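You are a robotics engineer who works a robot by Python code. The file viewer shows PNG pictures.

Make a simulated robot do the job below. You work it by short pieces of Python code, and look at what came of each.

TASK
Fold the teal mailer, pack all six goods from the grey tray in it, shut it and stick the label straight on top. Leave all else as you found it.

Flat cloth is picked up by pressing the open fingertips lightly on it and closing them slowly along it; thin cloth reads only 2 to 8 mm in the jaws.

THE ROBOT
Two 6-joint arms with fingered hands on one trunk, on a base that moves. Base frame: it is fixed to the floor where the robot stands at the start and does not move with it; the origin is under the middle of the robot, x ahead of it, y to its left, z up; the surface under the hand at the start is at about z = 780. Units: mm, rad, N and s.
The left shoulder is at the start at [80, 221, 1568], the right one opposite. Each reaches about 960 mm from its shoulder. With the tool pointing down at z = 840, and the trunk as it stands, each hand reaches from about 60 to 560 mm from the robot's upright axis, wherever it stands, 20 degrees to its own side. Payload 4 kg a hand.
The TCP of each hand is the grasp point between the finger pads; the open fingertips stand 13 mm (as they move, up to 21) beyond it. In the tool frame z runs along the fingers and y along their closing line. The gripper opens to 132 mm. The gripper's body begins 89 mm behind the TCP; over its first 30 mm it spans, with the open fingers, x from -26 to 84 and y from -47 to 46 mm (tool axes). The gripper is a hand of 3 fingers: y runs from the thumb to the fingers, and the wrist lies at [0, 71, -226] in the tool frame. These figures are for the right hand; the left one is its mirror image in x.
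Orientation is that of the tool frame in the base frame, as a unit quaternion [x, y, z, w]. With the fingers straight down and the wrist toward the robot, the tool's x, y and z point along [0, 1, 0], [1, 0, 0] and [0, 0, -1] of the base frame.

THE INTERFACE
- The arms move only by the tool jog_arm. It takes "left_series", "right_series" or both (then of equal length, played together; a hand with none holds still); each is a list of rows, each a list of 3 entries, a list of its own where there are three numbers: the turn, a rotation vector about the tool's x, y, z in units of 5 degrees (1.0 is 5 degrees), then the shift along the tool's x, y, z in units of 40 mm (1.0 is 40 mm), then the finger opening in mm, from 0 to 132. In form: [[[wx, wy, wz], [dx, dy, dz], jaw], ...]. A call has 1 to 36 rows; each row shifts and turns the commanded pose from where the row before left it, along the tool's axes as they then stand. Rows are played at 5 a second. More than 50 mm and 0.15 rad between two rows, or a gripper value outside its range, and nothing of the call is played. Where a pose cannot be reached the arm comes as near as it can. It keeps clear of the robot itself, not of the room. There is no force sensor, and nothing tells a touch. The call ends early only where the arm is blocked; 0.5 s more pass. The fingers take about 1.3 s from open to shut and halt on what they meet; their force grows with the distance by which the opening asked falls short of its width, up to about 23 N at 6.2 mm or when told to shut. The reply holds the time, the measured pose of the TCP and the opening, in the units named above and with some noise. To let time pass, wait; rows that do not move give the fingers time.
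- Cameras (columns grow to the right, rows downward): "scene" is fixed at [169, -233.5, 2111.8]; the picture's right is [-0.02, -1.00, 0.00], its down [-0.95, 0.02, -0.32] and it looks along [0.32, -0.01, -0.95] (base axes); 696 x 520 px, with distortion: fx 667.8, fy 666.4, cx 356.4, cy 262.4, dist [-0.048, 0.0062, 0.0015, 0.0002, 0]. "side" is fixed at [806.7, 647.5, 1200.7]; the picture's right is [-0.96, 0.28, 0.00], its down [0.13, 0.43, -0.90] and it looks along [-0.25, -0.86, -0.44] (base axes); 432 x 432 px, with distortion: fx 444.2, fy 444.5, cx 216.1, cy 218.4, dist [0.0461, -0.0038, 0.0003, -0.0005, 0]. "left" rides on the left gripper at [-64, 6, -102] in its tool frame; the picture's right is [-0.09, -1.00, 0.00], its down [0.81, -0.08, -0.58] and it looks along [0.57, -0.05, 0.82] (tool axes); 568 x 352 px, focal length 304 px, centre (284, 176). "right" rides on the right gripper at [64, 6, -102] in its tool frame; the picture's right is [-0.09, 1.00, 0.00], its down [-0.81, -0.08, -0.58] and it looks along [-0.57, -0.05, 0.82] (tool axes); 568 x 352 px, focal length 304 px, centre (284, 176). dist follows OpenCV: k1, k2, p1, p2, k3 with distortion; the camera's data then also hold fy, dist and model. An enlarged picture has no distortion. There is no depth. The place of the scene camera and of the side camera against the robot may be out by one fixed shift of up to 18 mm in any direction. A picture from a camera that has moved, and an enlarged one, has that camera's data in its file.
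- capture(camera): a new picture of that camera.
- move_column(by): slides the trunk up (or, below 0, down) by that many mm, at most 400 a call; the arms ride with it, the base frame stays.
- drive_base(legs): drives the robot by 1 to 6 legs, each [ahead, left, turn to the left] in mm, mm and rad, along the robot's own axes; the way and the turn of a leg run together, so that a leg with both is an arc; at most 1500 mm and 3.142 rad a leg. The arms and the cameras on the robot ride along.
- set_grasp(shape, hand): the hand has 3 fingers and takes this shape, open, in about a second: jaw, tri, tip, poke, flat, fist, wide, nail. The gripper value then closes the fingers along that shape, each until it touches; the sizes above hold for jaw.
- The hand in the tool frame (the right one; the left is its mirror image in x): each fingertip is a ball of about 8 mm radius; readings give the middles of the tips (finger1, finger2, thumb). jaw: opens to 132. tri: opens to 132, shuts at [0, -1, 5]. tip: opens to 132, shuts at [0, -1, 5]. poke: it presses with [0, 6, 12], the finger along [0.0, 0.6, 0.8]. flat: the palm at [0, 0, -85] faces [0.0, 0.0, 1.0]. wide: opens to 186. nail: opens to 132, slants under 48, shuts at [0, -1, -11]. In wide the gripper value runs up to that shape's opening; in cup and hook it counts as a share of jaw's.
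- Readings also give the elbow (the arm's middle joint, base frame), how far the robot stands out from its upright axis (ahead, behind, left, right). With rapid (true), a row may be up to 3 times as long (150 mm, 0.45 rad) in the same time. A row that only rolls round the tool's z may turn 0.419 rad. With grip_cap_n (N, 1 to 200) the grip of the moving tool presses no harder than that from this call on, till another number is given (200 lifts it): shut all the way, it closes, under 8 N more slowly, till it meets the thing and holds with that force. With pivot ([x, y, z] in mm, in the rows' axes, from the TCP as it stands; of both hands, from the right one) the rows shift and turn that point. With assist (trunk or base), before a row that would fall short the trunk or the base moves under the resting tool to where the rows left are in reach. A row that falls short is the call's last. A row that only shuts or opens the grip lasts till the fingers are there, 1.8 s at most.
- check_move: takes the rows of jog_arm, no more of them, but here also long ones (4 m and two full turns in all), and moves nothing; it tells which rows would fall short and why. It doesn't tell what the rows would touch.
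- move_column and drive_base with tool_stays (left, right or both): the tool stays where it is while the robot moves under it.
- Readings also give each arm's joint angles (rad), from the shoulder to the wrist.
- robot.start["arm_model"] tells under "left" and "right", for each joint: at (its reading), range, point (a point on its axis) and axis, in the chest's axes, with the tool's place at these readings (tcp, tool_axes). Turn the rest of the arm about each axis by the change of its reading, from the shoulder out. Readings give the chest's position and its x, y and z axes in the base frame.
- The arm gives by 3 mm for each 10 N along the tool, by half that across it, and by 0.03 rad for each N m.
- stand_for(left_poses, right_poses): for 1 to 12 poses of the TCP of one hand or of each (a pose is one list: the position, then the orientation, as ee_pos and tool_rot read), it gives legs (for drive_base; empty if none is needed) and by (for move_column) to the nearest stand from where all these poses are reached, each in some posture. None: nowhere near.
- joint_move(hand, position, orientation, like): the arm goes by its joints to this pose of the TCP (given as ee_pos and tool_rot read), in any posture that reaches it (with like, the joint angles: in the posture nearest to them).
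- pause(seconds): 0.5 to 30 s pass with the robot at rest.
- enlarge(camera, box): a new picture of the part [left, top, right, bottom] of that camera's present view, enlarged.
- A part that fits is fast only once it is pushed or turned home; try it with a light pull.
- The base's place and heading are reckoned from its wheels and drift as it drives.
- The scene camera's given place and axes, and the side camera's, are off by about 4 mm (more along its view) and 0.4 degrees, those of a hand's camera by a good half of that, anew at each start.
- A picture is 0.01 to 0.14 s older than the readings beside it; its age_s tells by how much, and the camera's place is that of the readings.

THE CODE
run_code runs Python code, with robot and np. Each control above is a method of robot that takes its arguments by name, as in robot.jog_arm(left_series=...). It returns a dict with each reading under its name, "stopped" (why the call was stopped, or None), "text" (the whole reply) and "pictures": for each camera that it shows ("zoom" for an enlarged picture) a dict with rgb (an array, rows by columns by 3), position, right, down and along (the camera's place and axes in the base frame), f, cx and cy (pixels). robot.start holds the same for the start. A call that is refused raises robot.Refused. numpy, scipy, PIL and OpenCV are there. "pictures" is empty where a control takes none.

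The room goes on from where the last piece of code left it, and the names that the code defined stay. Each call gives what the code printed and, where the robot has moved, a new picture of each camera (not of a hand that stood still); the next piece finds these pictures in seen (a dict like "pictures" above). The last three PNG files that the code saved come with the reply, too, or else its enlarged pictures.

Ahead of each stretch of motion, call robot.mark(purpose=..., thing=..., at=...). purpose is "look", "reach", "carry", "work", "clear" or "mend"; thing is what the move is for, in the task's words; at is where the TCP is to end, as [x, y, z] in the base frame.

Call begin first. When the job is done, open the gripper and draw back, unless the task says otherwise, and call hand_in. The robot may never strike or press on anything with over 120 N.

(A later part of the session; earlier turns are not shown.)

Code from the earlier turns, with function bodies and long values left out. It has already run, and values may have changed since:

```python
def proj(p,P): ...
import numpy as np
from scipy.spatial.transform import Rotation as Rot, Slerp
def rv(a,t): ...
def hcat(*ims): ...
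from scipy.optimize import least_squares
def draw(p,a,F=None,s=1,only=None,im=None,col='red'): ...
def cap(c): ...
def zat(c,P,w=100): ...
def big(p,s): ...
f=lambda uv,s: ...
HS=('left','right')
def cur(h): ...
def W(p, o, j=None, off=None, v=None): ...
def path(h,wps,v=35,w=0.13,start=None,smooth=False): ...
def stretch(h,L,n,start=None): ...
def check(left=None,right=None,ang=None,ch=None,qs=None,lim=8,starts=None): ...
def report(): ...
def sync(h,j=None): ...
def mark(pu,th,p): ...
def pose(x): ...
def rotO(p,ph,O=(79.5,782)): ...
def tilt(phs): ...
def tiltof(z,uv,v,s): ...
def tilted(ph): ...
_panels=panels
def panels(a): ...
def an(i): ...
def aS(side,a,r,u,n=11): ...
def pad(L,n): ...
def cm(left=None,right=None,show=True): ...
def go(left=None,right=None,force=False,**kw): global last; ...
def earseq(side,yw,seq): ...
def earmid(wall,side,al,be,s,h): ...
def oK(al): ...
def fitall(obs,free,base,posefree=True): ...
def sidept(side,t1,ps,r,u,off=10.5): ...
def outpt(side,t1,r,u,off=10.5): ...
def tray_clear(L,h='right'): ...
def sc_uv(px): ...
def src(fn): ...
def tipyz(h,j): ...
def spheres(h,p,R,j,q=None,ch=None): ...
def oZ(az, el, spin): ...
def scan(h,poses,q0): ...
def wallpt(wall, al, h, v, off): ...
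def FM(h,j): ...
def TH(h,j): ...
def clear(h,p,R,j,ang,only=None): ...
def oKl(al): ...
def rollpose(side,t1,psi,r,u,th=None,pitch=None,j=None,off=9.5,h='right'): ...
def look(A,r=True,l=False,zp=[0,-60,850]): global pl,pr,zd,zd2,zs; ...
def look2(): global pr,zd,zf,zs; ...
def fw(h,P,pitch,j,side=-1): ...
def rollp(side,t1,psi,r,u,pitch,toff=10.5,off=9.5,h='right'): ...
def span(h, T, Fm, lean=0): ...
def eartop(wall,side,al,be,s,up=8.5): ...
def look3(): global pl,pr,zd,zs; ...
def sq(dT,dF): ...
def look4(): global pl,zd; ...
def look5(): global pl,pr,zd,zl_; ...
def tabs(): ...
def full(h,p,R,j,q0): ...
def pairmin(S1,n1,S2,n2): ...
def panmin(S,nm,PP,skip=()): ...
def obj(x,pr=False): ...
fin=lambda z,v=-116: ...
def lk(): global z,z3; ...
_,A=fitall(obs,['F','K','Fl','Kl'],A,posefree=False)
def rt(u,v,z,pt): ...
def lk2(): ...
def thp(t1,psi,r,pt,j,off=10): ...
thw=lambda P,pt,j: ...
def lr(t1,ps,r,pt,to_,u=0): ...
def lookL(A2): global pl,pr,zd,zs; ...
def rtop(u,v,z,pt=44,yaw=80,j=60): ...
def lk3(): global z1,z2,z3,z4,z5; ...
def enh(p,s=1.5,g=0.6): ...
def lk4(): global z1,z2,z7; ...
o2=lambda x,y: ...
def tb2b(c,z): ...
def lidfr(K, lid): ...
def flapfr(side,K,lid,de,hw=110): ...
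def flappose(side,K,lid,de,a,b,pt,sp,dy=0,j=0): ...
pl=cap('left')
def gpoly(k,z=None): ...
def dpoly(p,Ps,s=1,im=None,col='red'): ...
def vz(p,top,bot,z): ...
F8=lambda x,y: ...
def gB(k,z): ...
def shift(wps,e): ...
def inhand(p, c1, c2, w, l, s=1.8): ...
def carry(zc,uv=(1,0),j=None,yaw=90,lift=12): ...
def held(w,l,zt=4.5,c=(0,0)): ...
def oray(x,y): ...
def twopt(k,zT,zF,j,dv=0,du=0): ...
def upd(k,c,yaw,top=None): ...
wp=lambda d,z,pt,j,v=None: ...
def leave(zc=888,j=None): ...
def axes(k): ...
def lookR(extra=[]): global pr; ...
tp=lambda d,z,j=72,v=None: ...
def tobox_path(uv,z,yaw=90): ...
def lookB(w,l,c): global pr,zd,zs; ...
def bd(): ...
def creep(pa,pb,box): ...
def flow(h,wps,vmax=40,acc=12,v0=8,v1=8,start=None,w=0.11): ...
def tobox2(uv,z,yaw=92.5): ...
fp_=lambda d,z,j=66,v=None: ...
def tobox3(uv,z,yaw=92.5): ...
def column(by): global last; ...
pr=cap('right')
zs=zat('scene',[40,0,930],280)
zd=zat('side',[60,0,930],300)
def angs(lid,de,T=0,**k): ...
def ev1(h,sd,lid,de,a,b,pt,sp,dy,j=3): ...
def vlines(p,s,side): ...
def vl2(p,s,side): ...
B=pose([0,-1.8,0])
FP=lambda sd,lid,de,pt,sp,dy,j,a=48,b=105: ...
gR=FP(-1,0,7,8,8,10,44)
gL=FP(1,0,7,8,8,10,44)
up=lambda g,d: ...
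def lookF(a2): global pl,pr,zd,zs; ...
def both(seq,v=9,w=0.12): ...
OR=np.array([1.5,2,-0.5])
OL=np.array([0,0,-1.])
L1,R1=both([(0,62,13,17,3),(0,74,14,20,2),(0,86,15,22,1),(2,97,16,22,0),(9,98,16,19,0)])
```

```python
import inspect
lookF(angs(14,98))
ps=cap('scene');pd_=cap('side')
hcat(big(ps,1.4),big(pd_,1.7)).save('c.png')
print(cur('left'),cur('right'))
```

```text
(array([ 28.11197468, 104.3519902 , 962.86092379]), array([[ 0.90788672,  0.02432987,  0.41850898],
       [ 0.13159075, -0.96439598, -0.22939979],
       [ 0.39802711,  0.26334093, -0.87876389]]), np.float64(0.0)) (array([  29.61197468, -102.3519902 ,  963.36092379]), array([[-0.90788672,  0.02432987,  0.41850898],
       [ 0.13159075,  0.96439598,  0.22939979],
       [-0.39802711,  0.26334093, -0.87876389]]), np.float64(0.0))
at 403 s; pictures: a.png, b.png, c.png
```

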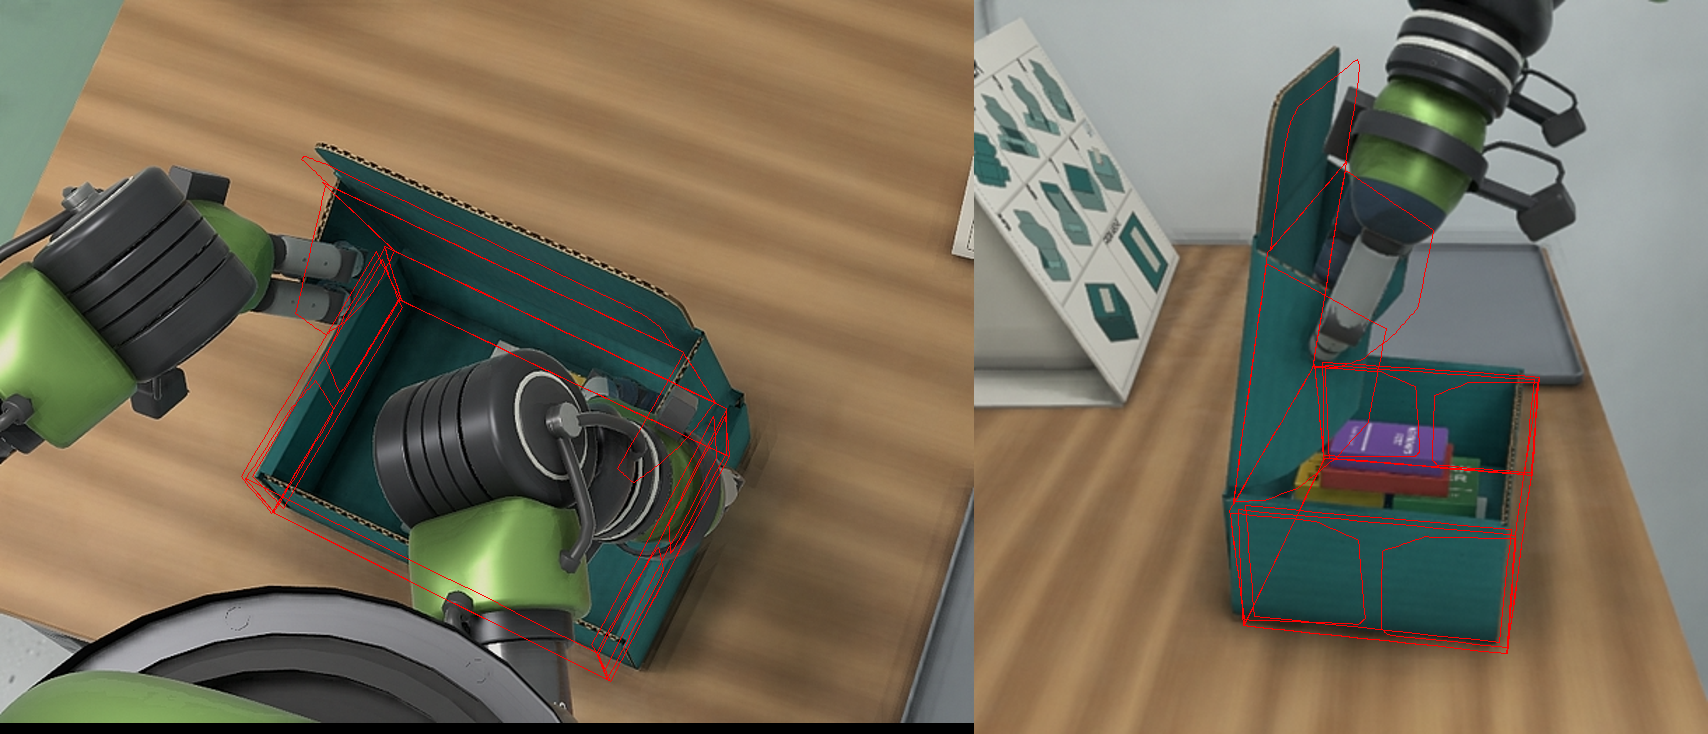

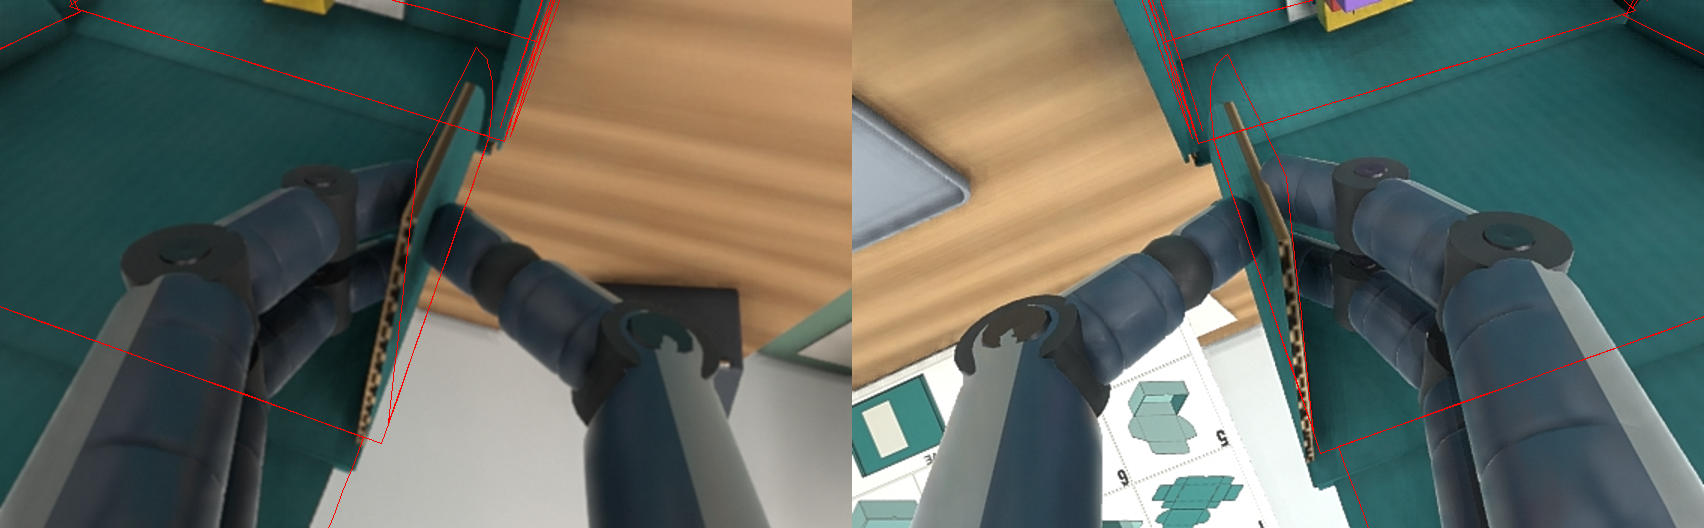

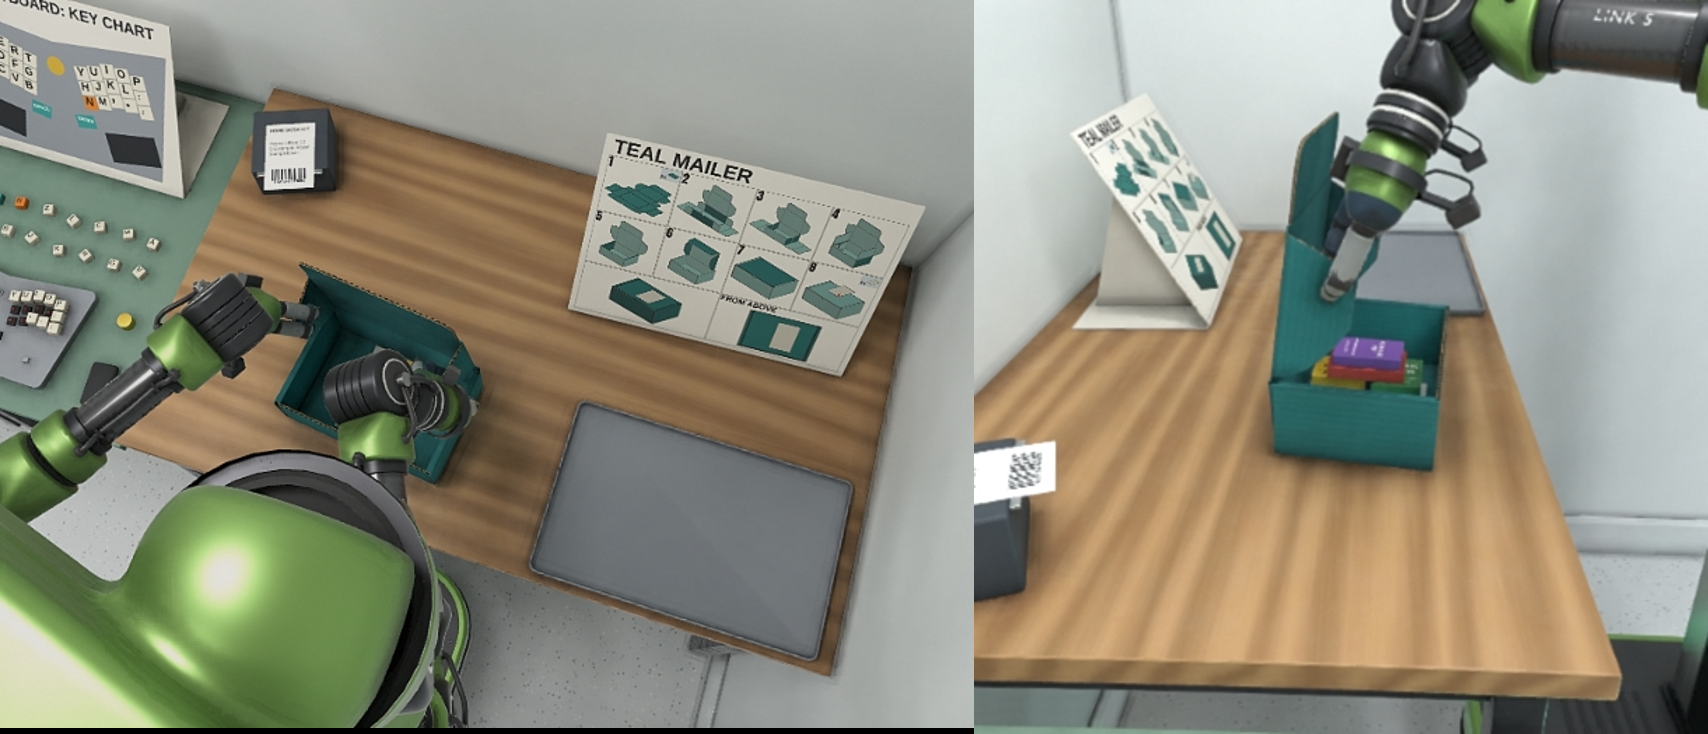

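```python
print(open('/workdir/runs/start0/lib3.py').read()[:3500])
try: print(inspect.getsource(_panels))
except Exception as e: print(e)
for k,v in panels(angs(14,98)).items(): print(k,v.round(1).tolist())
print(A)
```

```text
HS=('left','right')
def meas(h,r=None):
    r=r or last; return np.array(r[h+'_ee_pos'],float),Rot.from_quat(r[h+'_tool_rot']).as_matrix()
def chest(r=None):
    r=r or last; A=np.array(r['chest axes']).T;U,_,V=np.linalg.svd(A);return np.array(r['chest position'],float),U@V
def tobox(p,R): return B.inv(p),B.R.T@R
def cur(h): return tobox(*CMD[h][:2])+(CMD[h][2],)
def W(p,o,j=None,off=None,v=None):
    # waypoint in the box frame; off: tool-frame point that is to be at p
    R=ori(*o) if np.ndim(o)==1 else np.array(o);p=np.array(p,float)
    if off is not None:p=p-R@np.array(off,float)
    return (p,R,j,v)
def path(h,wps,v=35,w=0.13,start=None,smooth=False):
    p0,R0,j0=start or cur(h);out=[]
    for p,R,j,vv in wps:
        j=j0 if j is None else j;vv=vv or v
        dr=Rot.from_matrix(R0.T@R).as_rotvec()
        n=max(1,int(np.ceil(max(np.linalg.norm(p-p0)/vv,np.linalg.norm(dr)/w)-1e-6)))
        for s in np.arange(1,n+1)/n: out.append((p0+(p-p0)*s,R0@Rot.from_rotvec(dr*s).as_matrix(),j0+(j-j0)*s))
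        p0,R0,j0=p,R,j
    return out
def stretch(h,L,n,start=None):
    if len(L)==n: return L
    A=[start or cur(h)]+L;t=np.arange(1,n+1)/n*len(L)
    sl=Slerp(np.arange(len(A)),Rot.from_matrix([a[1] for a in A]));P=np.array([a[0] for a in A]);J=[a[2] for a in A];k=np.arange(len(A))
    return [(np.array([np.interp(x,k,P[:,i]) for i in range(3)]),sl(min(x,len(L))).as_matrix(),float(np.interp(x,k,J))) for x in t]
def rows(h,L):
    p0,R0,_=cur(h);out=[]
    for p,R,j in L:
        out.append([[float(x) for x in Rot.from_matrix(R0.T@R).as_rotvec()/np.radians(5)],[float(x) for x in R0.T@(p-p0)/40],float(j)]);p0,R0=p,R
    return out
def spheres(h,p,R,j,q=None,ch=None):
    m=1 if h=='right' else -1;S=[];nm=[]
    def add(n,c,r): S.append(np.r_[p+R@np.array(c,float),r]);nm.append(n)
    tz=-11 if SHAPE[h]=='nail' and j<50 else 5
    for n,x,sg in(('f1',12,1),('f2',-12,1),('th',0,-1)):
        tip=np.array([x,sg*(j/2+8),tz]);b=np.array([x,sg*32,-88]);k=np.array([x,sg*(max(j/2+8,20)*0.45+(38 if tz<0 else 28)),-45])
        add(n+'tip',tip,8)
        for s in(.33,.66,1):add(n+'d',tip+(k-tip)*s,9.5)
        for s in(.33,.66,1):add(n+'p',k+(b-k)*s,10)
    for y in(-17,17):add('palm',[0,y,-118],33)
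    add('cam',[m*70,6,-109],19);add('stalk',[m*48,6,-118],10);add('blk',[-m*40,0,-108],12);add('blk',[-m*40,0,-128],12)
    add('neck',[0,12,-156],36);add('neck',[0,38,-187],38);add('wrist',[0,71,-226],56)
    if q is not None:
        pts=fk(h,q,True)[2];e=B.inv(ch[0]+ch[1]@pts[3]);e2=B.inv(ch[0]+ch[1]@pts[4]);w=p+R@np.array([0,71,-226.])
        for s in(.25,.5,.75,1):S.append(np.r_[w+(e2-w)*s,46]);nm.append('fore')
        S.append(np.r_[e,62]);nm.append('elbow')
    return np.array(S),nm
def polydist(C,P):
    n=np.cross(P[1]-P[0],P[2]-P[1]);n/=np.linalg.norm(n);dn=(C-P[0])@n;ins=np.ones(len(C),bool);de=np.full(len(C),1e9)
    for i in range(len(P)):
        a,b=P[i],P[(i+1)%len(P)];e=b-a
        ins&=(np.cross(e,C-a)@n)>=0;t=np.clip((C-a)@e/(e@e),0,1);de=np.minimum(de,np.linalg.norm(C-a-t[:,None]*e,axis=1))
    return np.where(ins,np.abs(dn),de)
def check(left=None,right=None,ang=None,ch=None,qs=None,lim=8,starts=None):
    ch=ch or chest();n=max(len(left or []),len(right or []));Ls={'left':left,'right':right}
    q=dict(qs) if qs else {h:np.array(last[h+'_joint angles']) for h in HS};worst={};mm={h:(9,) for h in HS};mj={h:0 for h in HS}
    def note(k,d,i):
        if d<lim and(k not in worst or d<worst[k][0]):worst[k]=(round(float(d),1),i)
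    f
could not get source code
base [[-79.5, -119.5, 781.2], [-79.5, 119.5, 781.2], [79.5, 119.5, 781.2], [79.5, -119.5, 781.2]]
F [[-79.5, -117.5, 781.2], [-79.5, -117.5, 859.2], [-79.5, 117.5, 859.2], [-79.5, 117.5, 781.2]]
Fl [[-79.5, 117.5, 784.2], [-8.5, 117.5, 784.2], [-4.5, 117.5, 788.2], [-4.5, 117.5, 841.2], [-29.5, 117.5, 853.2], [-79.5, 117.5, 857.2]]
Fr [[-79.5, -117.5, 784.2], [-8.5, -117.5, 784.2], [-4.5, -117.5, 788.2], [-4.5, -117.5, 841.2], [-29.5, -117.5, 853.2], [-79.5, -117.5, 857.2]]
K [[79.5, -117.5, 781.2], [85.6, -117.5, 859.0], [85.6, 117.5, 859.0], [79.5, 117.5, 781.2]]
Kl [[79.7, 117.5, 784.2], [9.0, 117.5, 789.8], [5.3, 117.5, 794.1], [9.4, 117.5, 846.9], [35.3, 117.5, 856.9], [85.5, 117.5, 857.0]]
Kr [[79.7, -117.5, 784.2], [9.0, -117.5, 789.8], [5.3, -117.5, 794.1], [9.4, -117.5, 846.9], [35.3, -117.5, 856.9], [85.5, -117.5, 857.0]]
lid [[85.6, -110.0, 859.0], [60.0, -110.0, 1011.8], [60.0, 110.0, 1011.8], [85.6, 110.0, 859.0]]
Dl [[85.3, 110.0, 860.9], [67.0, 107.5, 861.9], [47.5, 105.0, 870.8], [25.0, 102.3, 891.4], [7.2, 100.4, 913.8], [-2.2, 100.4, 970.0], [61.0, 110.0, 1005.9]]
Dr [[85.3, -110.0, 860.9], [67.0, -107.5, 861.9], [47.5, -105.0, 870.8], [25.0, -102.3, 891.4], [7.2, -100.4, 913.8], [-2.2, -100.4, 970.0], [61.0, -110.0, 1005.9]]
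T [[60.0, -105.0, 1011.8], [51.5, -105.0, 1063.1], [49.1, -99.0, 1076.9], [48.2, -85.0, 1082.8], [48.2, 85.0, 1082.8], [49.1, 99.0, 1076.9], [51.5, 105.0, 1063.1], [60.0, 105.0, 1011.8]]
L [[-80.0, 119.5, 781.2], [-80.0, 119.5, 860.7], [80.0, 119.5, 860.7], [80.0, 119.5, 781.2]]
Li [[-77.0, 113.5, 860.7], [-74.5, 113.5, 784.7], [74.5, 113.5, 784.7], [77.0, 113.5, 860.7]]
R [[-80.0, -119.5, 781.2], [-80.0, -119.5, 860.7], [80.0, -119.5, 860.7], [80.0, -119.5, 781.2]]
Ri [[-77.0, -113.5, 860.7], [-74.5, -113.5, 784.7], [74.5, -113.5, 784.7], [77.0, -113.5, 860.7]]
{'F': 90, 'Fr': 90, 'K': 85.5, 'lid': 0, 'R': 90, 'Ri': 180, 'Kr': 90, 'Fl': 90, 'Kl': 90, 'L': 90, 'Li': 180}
at 403 s; pictures: none, as the robot has not moved
```

```python
z1=zat('scene',[-10,110,840],116);z2=zat('scene',[-10,-120,840],130);z3=zat('side',[10,120,825],130)
enh(z1,1.3).save('a.png') if False else big(z1,1.5).save('a.png')
big(z2,1.5).save('b.png');big(z3,2.2).save('c.png')
print(z1['rgb'].shape,z3['rgb'].shape)
```

```text
(517, 696, 3) (432, 432, 3)
at 403 s; pictures: a.png, b.png, c.png
```

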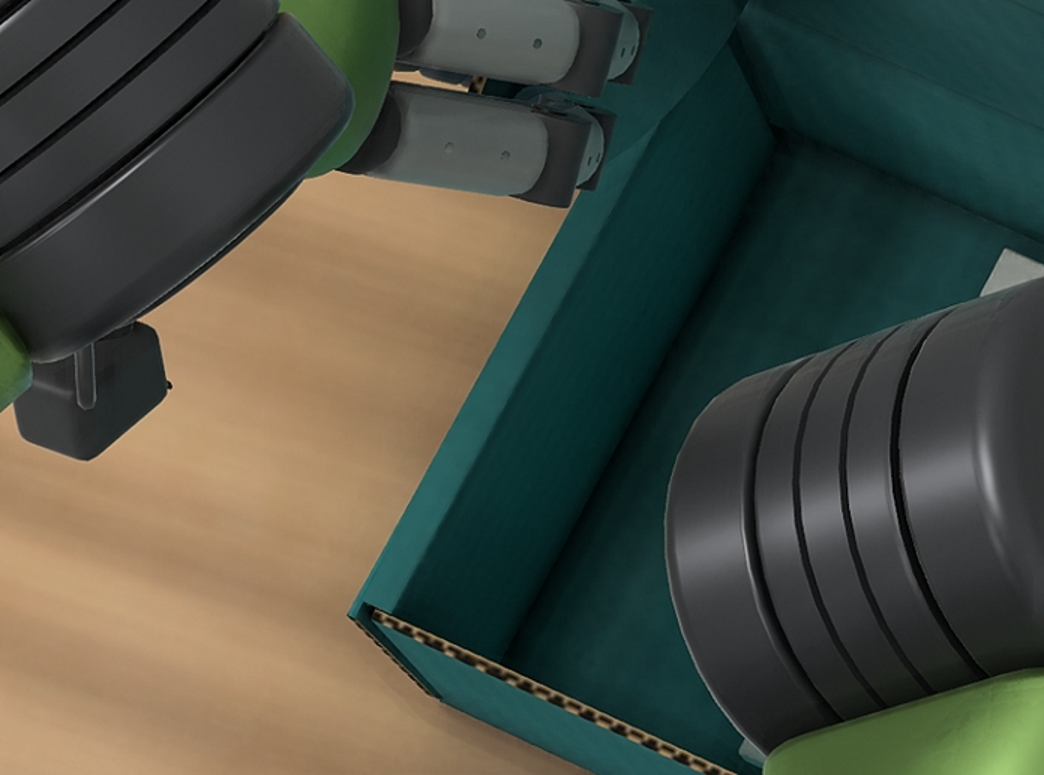

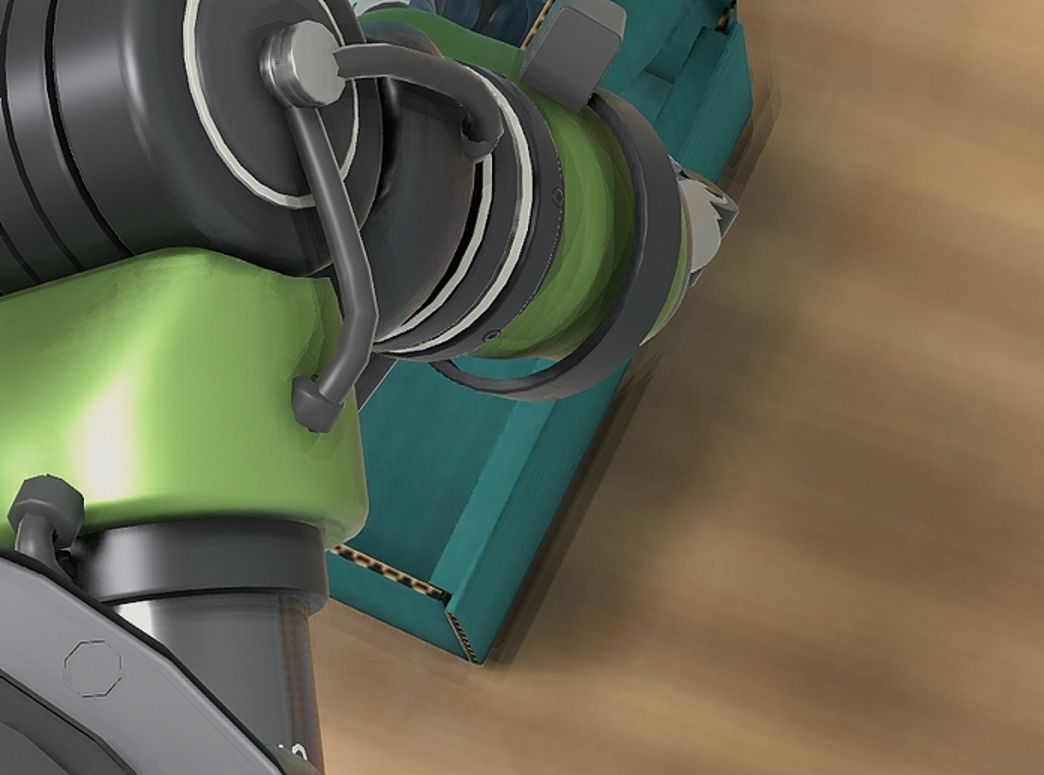

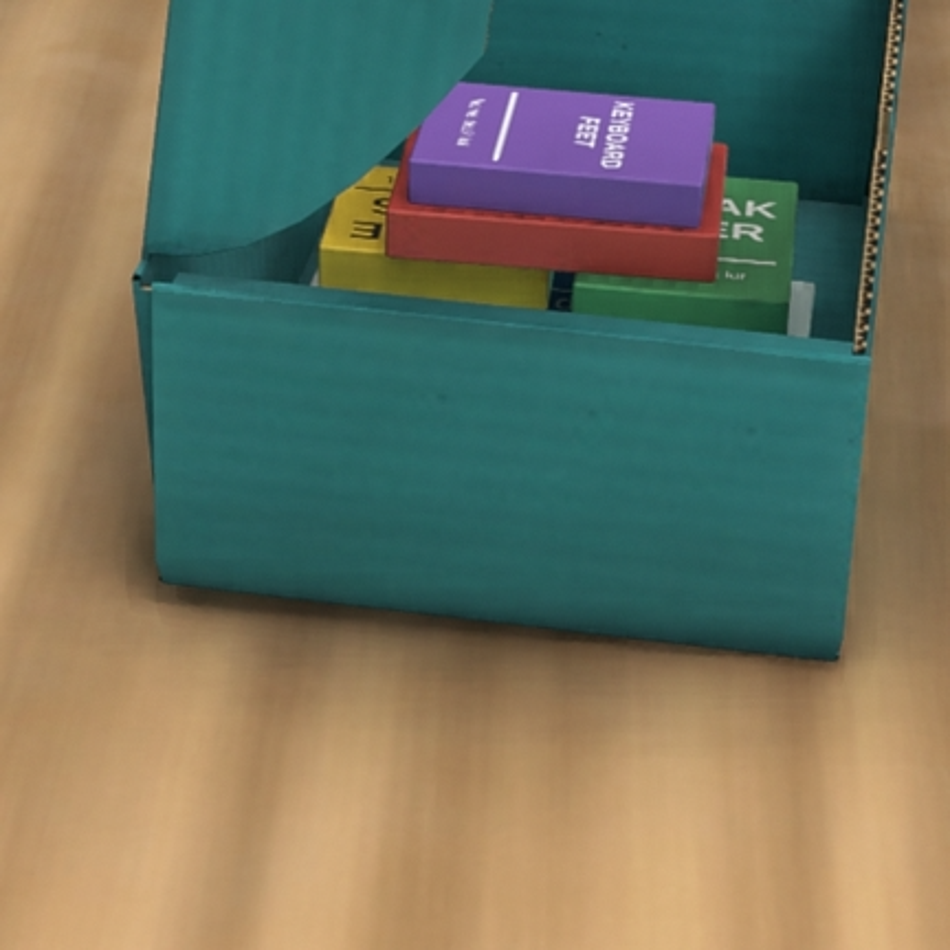

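```python
def fit6(obs,w=(0.01,0.01,0.01,0.05,0.05,0.05)):
    def T(x,P): return Rot.from_euler('zyx',[x[2],x[4],x[5]],degrees=True).apply(np.asarray(P,float)-[0,0,780])+[x[0],x[1],780+x[3]]
    def r(x): return np.r_[np.concatenate([(proj(p,B(T(x,P)))-uv)*((B(P)-p['position'])@p['along'])/p['f'] for p,uv,P in obs]),x*np.array(w)]
    s=least_squares(r,np.zeros(6));print('du dv yaw dz pitch roll',s.x.round(2),'res',s.fun[:-6].round(1));return s.x,lambda P:T(s.x,P)
obs=[(z1,f((349,614),1.5),[-80,120.5,861.5]),(z2,f((447,612),1.5),[-80,-120.5,861.5]),(z2,f((481,662),1.5),[-80,-120.5,781]),(z2,f((738,22),1.5),[80,-120.5,861.5]),
(z3,f((153,288),2.2),[80,120.5,861.5]),(z3,f((869,359),2.2),[-80,120.5,861.5]),(z3,f((838,659),2.2),[-80,120.5,781]),(z3,f((160,582),2.2),[80,120.5,781])]
x6,T6=fit6(obs)
for P in ([80,120,780],[80,-120,780],[-80,120,780],[-80,-120,780],[85.6,110,859],[85.6,-110,859]):print(P,T6(P).round(1))
report()
```

```text
du dv yaw dz pitch roll [10.35 -8.82  1.35  1.85 -1.82 -0.39] res [ 1.9 -0.4 -0.1 -1.6 -0.8  1.  -0.7 -0.2  0.9 -1.1  0.  -0.1  0.1  1.
  0.3  0.2]
[80, 120, 780] [ 87.5 113.  783.5]
[80, -120, 780] [  93.1 -126.9  785.3]
[-80, 120, 780] [-72.4 109.2 778.4]
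[-80, -120, 780] [ -66.8 -130.7  780.2]
[85.6, 110, 859] [ 90.8 103.7 862.7]
[85.6, -110, 859] [  96.  -116.2  864.3]
left p [ 28.  102.7 965. ] err [-0.1 -1.6  2.1] rot err [-0.2  0.4  0.2] w 1.3 tips [[19.3, 94.4, 958.4], [41.3, 94.5, 968.3], [29.4, 109.2, 959.5]]
right p [  29.5 -104.6  963.9] err [-0.1 -2.2  0.5] rot err [-0.1 -0.2  0.1] w 4.5 tips [[20.1, -99.7, 957.1], [42.7, -102.2, 966.3], [30.2, -114.8, 958.5]]
t 402.6 stopped None chest z 1568.2
at 403 s; pictures: none, as the robot has not moved
```

```python
B_old=B
B=pose([10.3,-8.8,1.35])
print(cur('left')[0],cur('right')[0]);report()
z4=zat('scene',[50,0,1000],200);z5=zat('side',[50,100,980],200)
a2=dict(A,lid=14,Dl=90,Dr=104,T=0)
def lift(P): 
    return P
hcat(draw(z4,a2,s=1.4),draw(z5,a2,s=2)).save('a.png');hcat(draw(pl,a2,s=1.5),draw(pr,a2,s=1.5)).save('b.png')
```

```text
[ 20.4728649  112.70093669 962.86092379] [ 17.10255138 -93.98100858 963.36092379]
left p [ 20.3 111.1 965. ] err [-0.2 -1.6  2.1] rot err [-0.2  0.4  0.2] w 1.3 tips [[11.4, 103.0, 958.4], [33.4, 102.5, 968.3], [21.8, 117.6, 959.5]]
right p [ 16.9 -96.2 963.9] err [-0.2 -2.2  0.5] rot err [-0.1 -0.2  0.1] w 4.5 tips [[7.6, -91.1, 957.1], [30.2, -94.2, 966.3], [17.4, -106.4, 958.5]]
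t 402.6 stopped None chest z 1568.2
at 403 s; pictures: a.png, b.png
```

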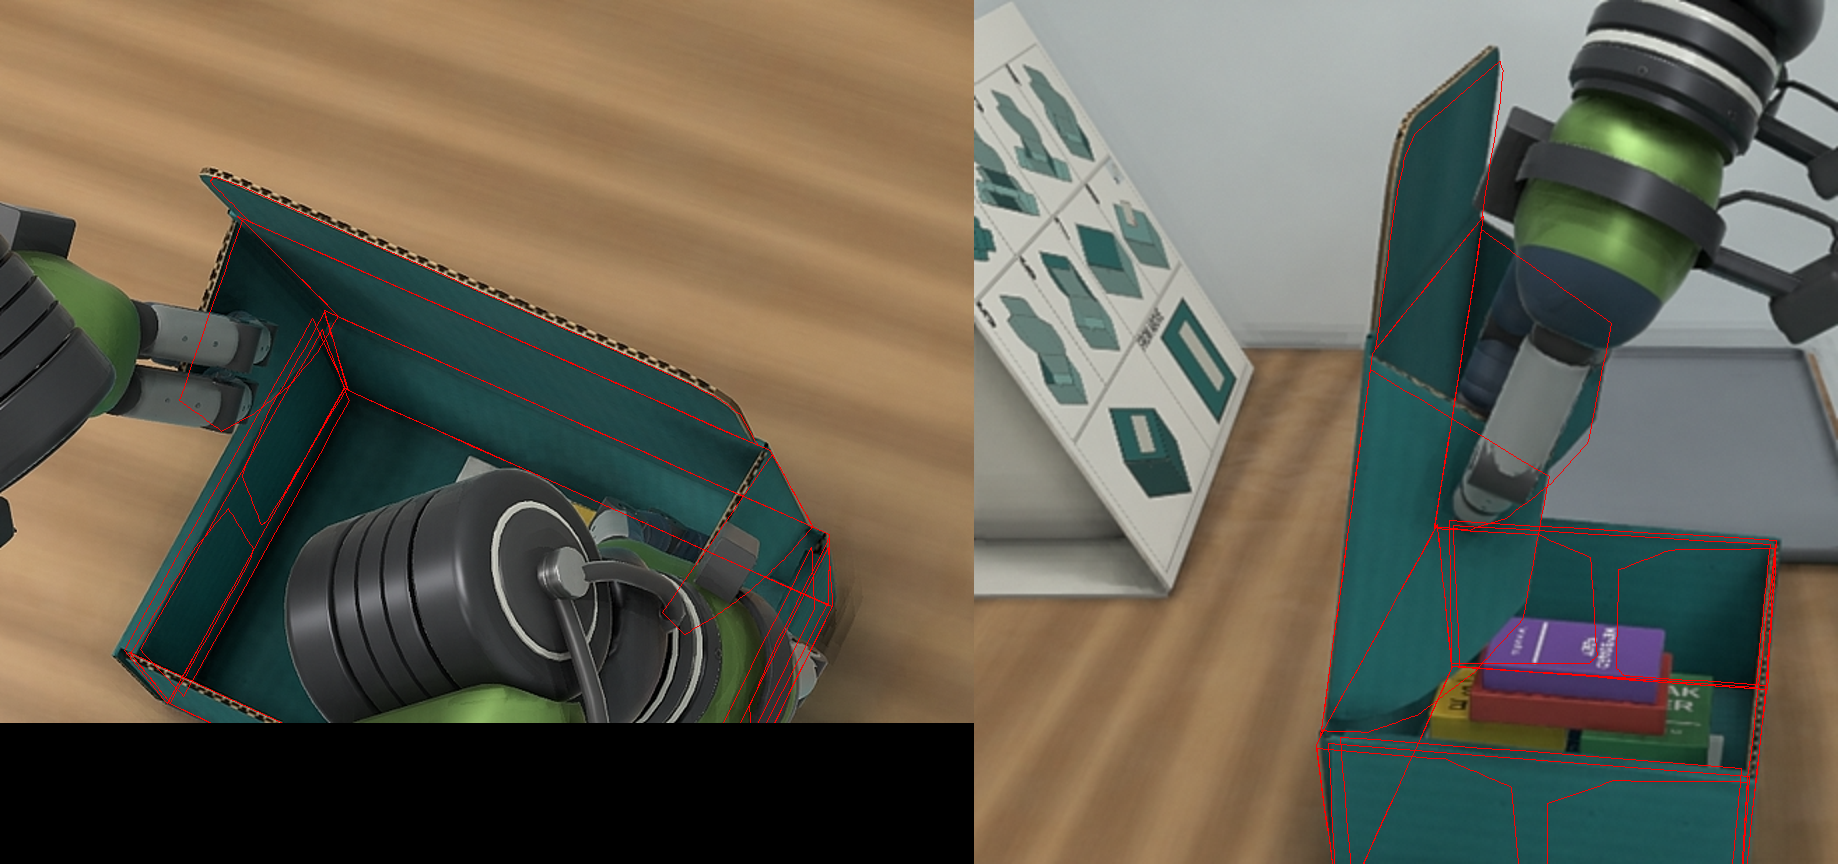

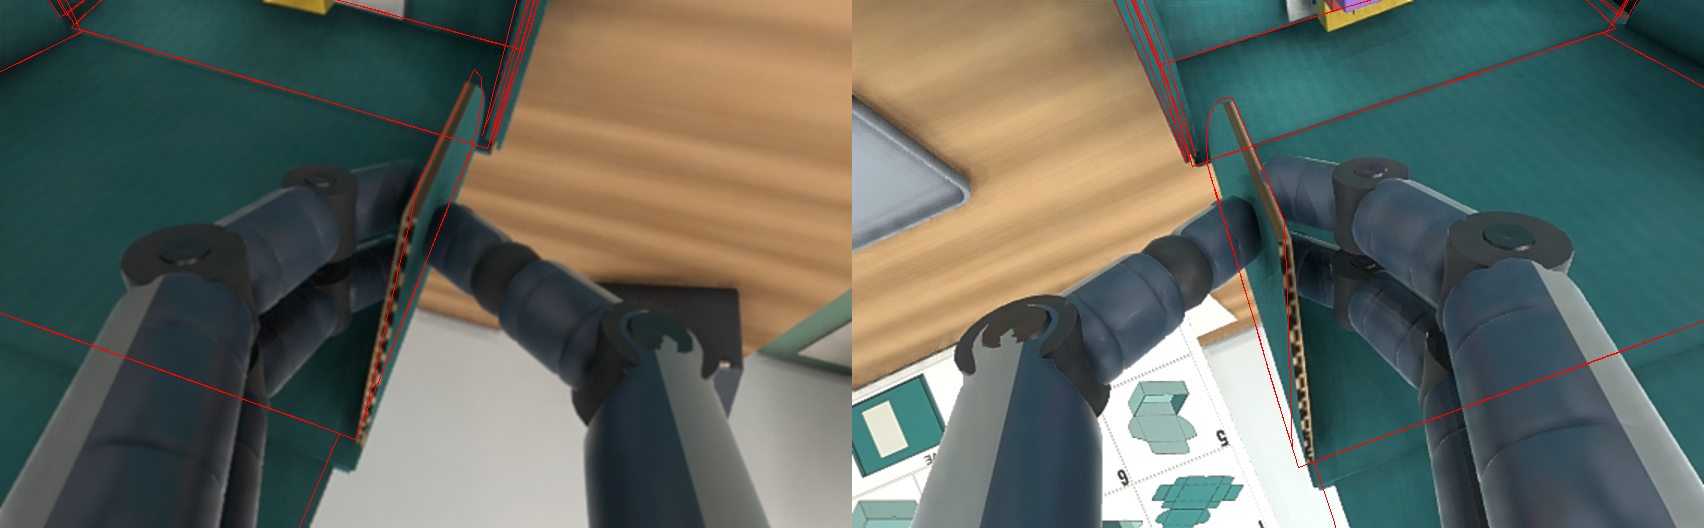

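```python
C0={h:cur(h) for h in HS};DE0={'left':90,'right':104};SD={'left':1,'right':-1}
def about(g,o,ax,deg):
    Q=rv(ax,np.radians(deg));return (o+Q@(g[0]-o),Q@g[1],g[2],None)
def RP(h,lid,de,dsp=0,dz=-4.5):
    g=(C0[h][0]+[0,0,dz],C0[h][1],0,None);sd=SD[h]
    o,e,d,m=flapfr(sd,85.5,14,DE0[h])
    P=g[0]+g[1]@[0,0,4.5]
    # flap angle: shift the pinch only (hand keeps its attitude)
    o2,e2,d2,m2=flapfr(sd,85.5,14,de);a=(P-o)@e
    g=(g[0]+a*(e2-e),g[1],0,None);P=g[0]+g[1]@[0,0,4.5]
    g=about(g,P,[0,-1,0],dsp)
    return about(g,lidfr(85.5,14)[0],[0,-1,0],lid-14)
for h in HS:
    o,e,d,m=flapfr(SD[h],85.5,14,DE0[h]);P=C0[h][0]+[0,0,-4.5]+C0[h][1]@[0,0,4.5];print(h,(P-o)@e,(P-o)@d,(P-o)@m)
def both2(seq,v=9,w=0.1):
    L=path('left',[RP('left',s[0],s[1],s[3]) for s in seq],v=v,w=w,start=cur('left')[:2]+(0,))
    R=path('right',[RP('right',s[0],s[2],s[3]) for s in seq],v=v,w=w,start=cur('right')[:2]+(0,))
    n=max(len(L),len(R));return stretch('left',L,n,cur('left')[:2]+(0,)),stretch('right',R,n,cur('right')[:2]+(0,))
for dsp in (0,-7,-14):
    L1,R1=both2([(14,98,102,0),(24,98,101,dsp/3),(34,96,98,dsp*2/3),(44,96,98,dsp)])
    print(dsp,L1[-1][0].round(1),L1[-1][1][:,2].round(2))
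    check(L1,R1,ang={k:v for k,v in angs(44,96).items()},lim=0);cm(L1,R1)
    for h,L in (('left',L1),('right',R1)):
        print(h,{k:(round(v[0],1),v[1]) for k,v in clear(h,*L[-1],angs(44,96),only=['F','L','R','Li','Ri','lid','T']).items()})
```

```text
left 46.66724597759681 104.58355198154077 -1.6245543020097386
right 52.494036641144106 105.62492880616176 4.439035530217407
0 [-20.3 107.8 912.6] [ 0.8  -0.24 -0.55]
rows 10 margins {'left': (np.float64(0.49), 'j6', 0), 'right': (np.float64(0.41), 'j6', 0)} max dq {'left': np.float64(0.12), 'right': np.float64(0.12)}
   left/f1tip/lid (-7.0, 0); left/f1d/lid (-9.9, 1); right/f1tip/lid (-8.4, 0); right/f1d/lid (-7.5, 1); right/f1m/lid (-9.1, 1); right/thtip/lid (-8.8, 1); right/thd/lid (-7.9, 1); right/thd/Dr (-7.9, 1); hands ((56.8), 'wrist', 'wrist', 0); left/f1m/lid (-6.7, 1); left/thtip/lid (-5.0, 2); left/thtip/Dl (-5.5, 2); left/f1m/T (-9.1, 2); left/f1p/T (-10.9, 2); right/thtip/Dr (-9.0, 6); right/f1m/T (-7.8, 1); right/f1p/T (-10.7, 2); left/palm/T (-6.5, 3); right/f2tip/lid (-7.2, 3); right/palm/T (-11.4, 3); left/f2tip/lid (-7.6, 4); left/f2d/lid (-9.4, 4); left/f2m/lid (-8.9, 4); left/f2m/T (-10.3, 4); right/f2d/lid (-7.5, 4); right/f2m/lid (-8.0, 4); right/f2m/T (-10.5, 4); right/f2p/T (-9.3, 4); left/f2p/T (-9.3, 4); left/f1tip/Dl (-2.7, 9); left/f2tip/Dl (-2.9, 9)
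check_move: every row is in reach
left {'F': (np.float64(58.0), 'f1d'), 'lid': (np.float64(24.9), 'f2tip'), 'T': (np.float64(32.9), 'f2m'), 'L': (np.float64(37.3), 'f1tip'), 'Li': (np.float64(34.8), 'f1tip'), 'R': (np.float64(201.4), 'f1d'), 'Ri': (np.float64(195.6), 'f1d'), 'table': (np.float64(114.1), 'f1tip')}
right {'F': (np.float64(54.8), 'f1d'), 'lid': (np.float64(29.1), 'f2tip'), 'T': (np.float64(36.3), 'f2m'), 'L': (np.float64(192.2), 'f1d'), 'Li': (np.float64(186.4), 'f1d'), 'R': (np.float64(36.8), 'thtip'), 'Ri': (np.float64(35.6), 'thtip'), 'table': (np.float64(112.3), 'f1tip')}
-7 [-20.  107.8 913.1] [ 0.72 -0.24 -0.65]
rows 10 margins {'left': (np.float64(0.49), 'j6', 0), 'right': (np.float64(0.41), 'j6', 0)} max dq {'left': np.float64(0.09), 'right': np.float64(0.09)}
   left/f1tip/lid (-7.0, 0); left/f1d/lid (-9.8, 1); right/f1tip/lid (-8.4, 0); right/f1d/lid (-7.8, 1); right/f1m/lid (-8.6, 1); right/thtip/lid (-8.8, 1); right/thd/lid (-7.9, 1); right/thd/Dr (-7.9, 1); hands ((56.8), 'wrist', 'wrist', 0); left/f1m/lid (-6.2, 1); left/thtip/lid (-5.0, 2); left/thtip/Dl (-5.5, 2); left/f1m/T (-10.5, 2); left/f1p/T (-10.6, 2); right/thtip/Dr (-9.0, 6); right/f1m/T (-7.8, 2); right/f1p/T (-10.2, 2); left/palm/T (-6.8, 4); right/f2tip/lid (-7.2, 3); right/palm/T (-11.4, 3); left/f2tip/lid (-7.6, 4); left/f2d/lid (-9.0, 4); right/f2d/lid (-8.4, 4); right/f2m/lid (-9.8, 4); right/f2m/T (-10.8, 4); left/f2m/lid (-7.1, 4); left/f2m/T (-7.6, 4); left/f2p/T (-6.8, 5); right/f2p/T (-9.3, 4); left/f1tip/Dl (-2.7, 9); left/f2tip/Dl (-2.8, 9)
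check_move: every row is in reach
left {'F': (np.float64(60.2), 'f1tip'), 'lid': (np.float64(24.1), 'f2d'), 'T': (np.float64(26.5), 'f2m'), 'L': (np.float64(37.4), 'thtip'), 'Li': (np.float64(35.8), 'f1tip'), 'R': (np.float64(202.0), 'f1d'), 'Ri': (np.float64(196.2), 'f1d'), 'table': (np.float64(115.1), 'f1tip')}
right {'F': (np.float64(56.1), 'f1tip'), 'lid': (np.float64(27.8), 'f2d'), 'T': (np.float64(27.3), 'blk'), 'L': (np.float64(192.8), 'f1d'), 'Li': (np.float64(187.0), 'f1d'), 'R': (np.float64(36.7), 'thtip'), 'Ri': (np.float64(35.5), 'thtip'), 'table': (np.float64(113.2), 'f1tip')}
-14 [-19.6 107.8 913.4] [ 0.64 -0.24 -0.73]
rows 10 margins {'left': (np.float64(0.49), 'j6', 0), 'right': (np.float64(0.41), 'j6', 0)} max dq {'left': np.float64(0.06), 'right': np.float64(0.07)}
   left/f1tip/lid (-7.0, 0); left/f1d/lid (-9.5, 1); right/f1tip/lid (-8.4, 0); right/f1d/lid (-8.0, 1); right/f1m/lid (-8.2, 1); right/thtip/lid (-8.9, 1); right/thd/lid (-7.9, 1); right/thd/Dr (-7.9, 1); hands ((56.8), 'wrist', 'wrist', 0); left/f1m/lid (-6.6, 2); left/thtip/lid (-5.0, 2); left/thtip/Dl (-5.5, 2); left/f1m/T (-11.9, 2); left/f1p/T (-8.9, 2); right/thtip/Dr (-8.9, 6); right/f1m/T (-9.2, 2); right/f1p/T (-10.2, 2); right/f2tip/lid (-7.2, 3); right/palm/T (-12.8, 4); left/f2tip/lid (-7.6, 4); left/f2d/lid (-8.5, 4); left/palm/T (-7.3, 4); right/f2d/lid (-9.2, 4); right/f2m/lid (-8.5, 4); left/f2m/lid (-7.1, 5); left/f2m/T (-10.9, 5); left/f2p/T (-10.9, 5); right/f2m/T (-8.2, 4); right/f2p/T (-9.7, 5); left/f1tip/Dl (-2.7, 9); left/f2tip/Dl (-2.8, 9)
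check_move: every row is in reach
left {'F': (np.float64(60.3), 'f1tip'), 'lid': (np.float64(20.2), 'f2m'), 'T': (np.float64(19.7), 'palm'), 'L': (np.float64(37.3), 'thtip'), 'Li': (np.float64(36.8), 'f1tip'), 'R': (np.float64(202.6), 'f1d'), 'Ri': (np.float64(196.8), 'f1d'), 'table': (np.float64(116.2), 'f1tip')}
right {'F': (np.float64(56.2), 'f1tip'), 'lid': (np.float64(24.1), 'f2m'), 'T': (np.float64(17.6), 'blk'), 'L': (np.float64(193.4), 'f1d'), 'Li': (np.float64(187.6), 'f1d'), 'R': (np.float64(36.7), 'thtip'), 'Ri': (np.float64(35.4), 'thtip'), 'table': (np.float64(114.3), 'f1tip')}
at 403 s; pictures: scene, side
```

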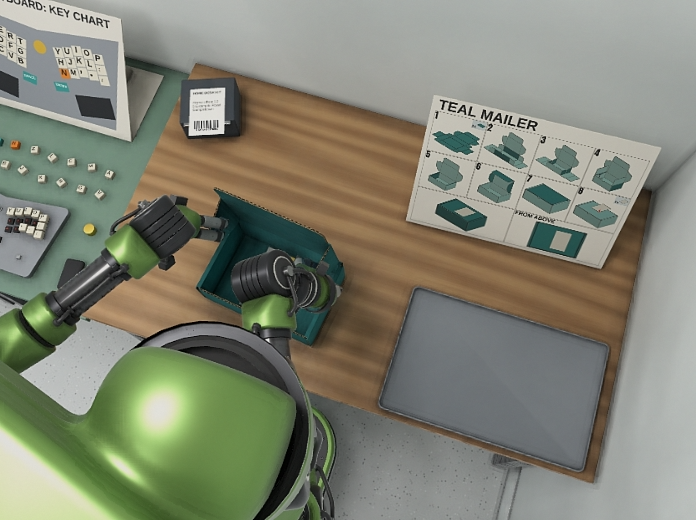

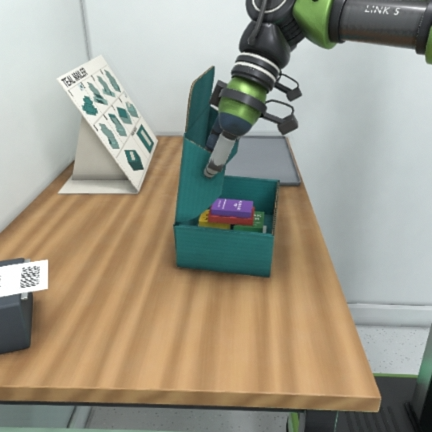

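```python
L1,R1=both2([(16,98,103,0),(26,98,102,-2)],v=8)
mark('work','lid with its dust flaps held in',L1[-1][0])
go(left=L1,right=R1)
lookF(dict(A,lid=26,Dl=98,Dr=102,T=0))
```

```text
left p [  2.  104.4 946.5] err [ 0.2 -1.8  3.6] rot err [-0.2  0.5  0. ] w 1.1 tips [[-5.3, 93.6, 938.6], [14.1, 97.9, 951.1], [4.4, 110.9, 941.4]]
right p [ -5.2 -97.8 943.2] err [-2.7 -2.   0.8] rot err [ 0.1 -0.1  0.3] w 4.0 tips [[-13.2, -92.7, 934.9], [7.0, -97.9, 947.8], [-3.7, -107.9, 937.9]]
t 404.1 stopped None chest z 1567.3
at 404 s; pictures: scene, right, left, side, a.png, b.png
```

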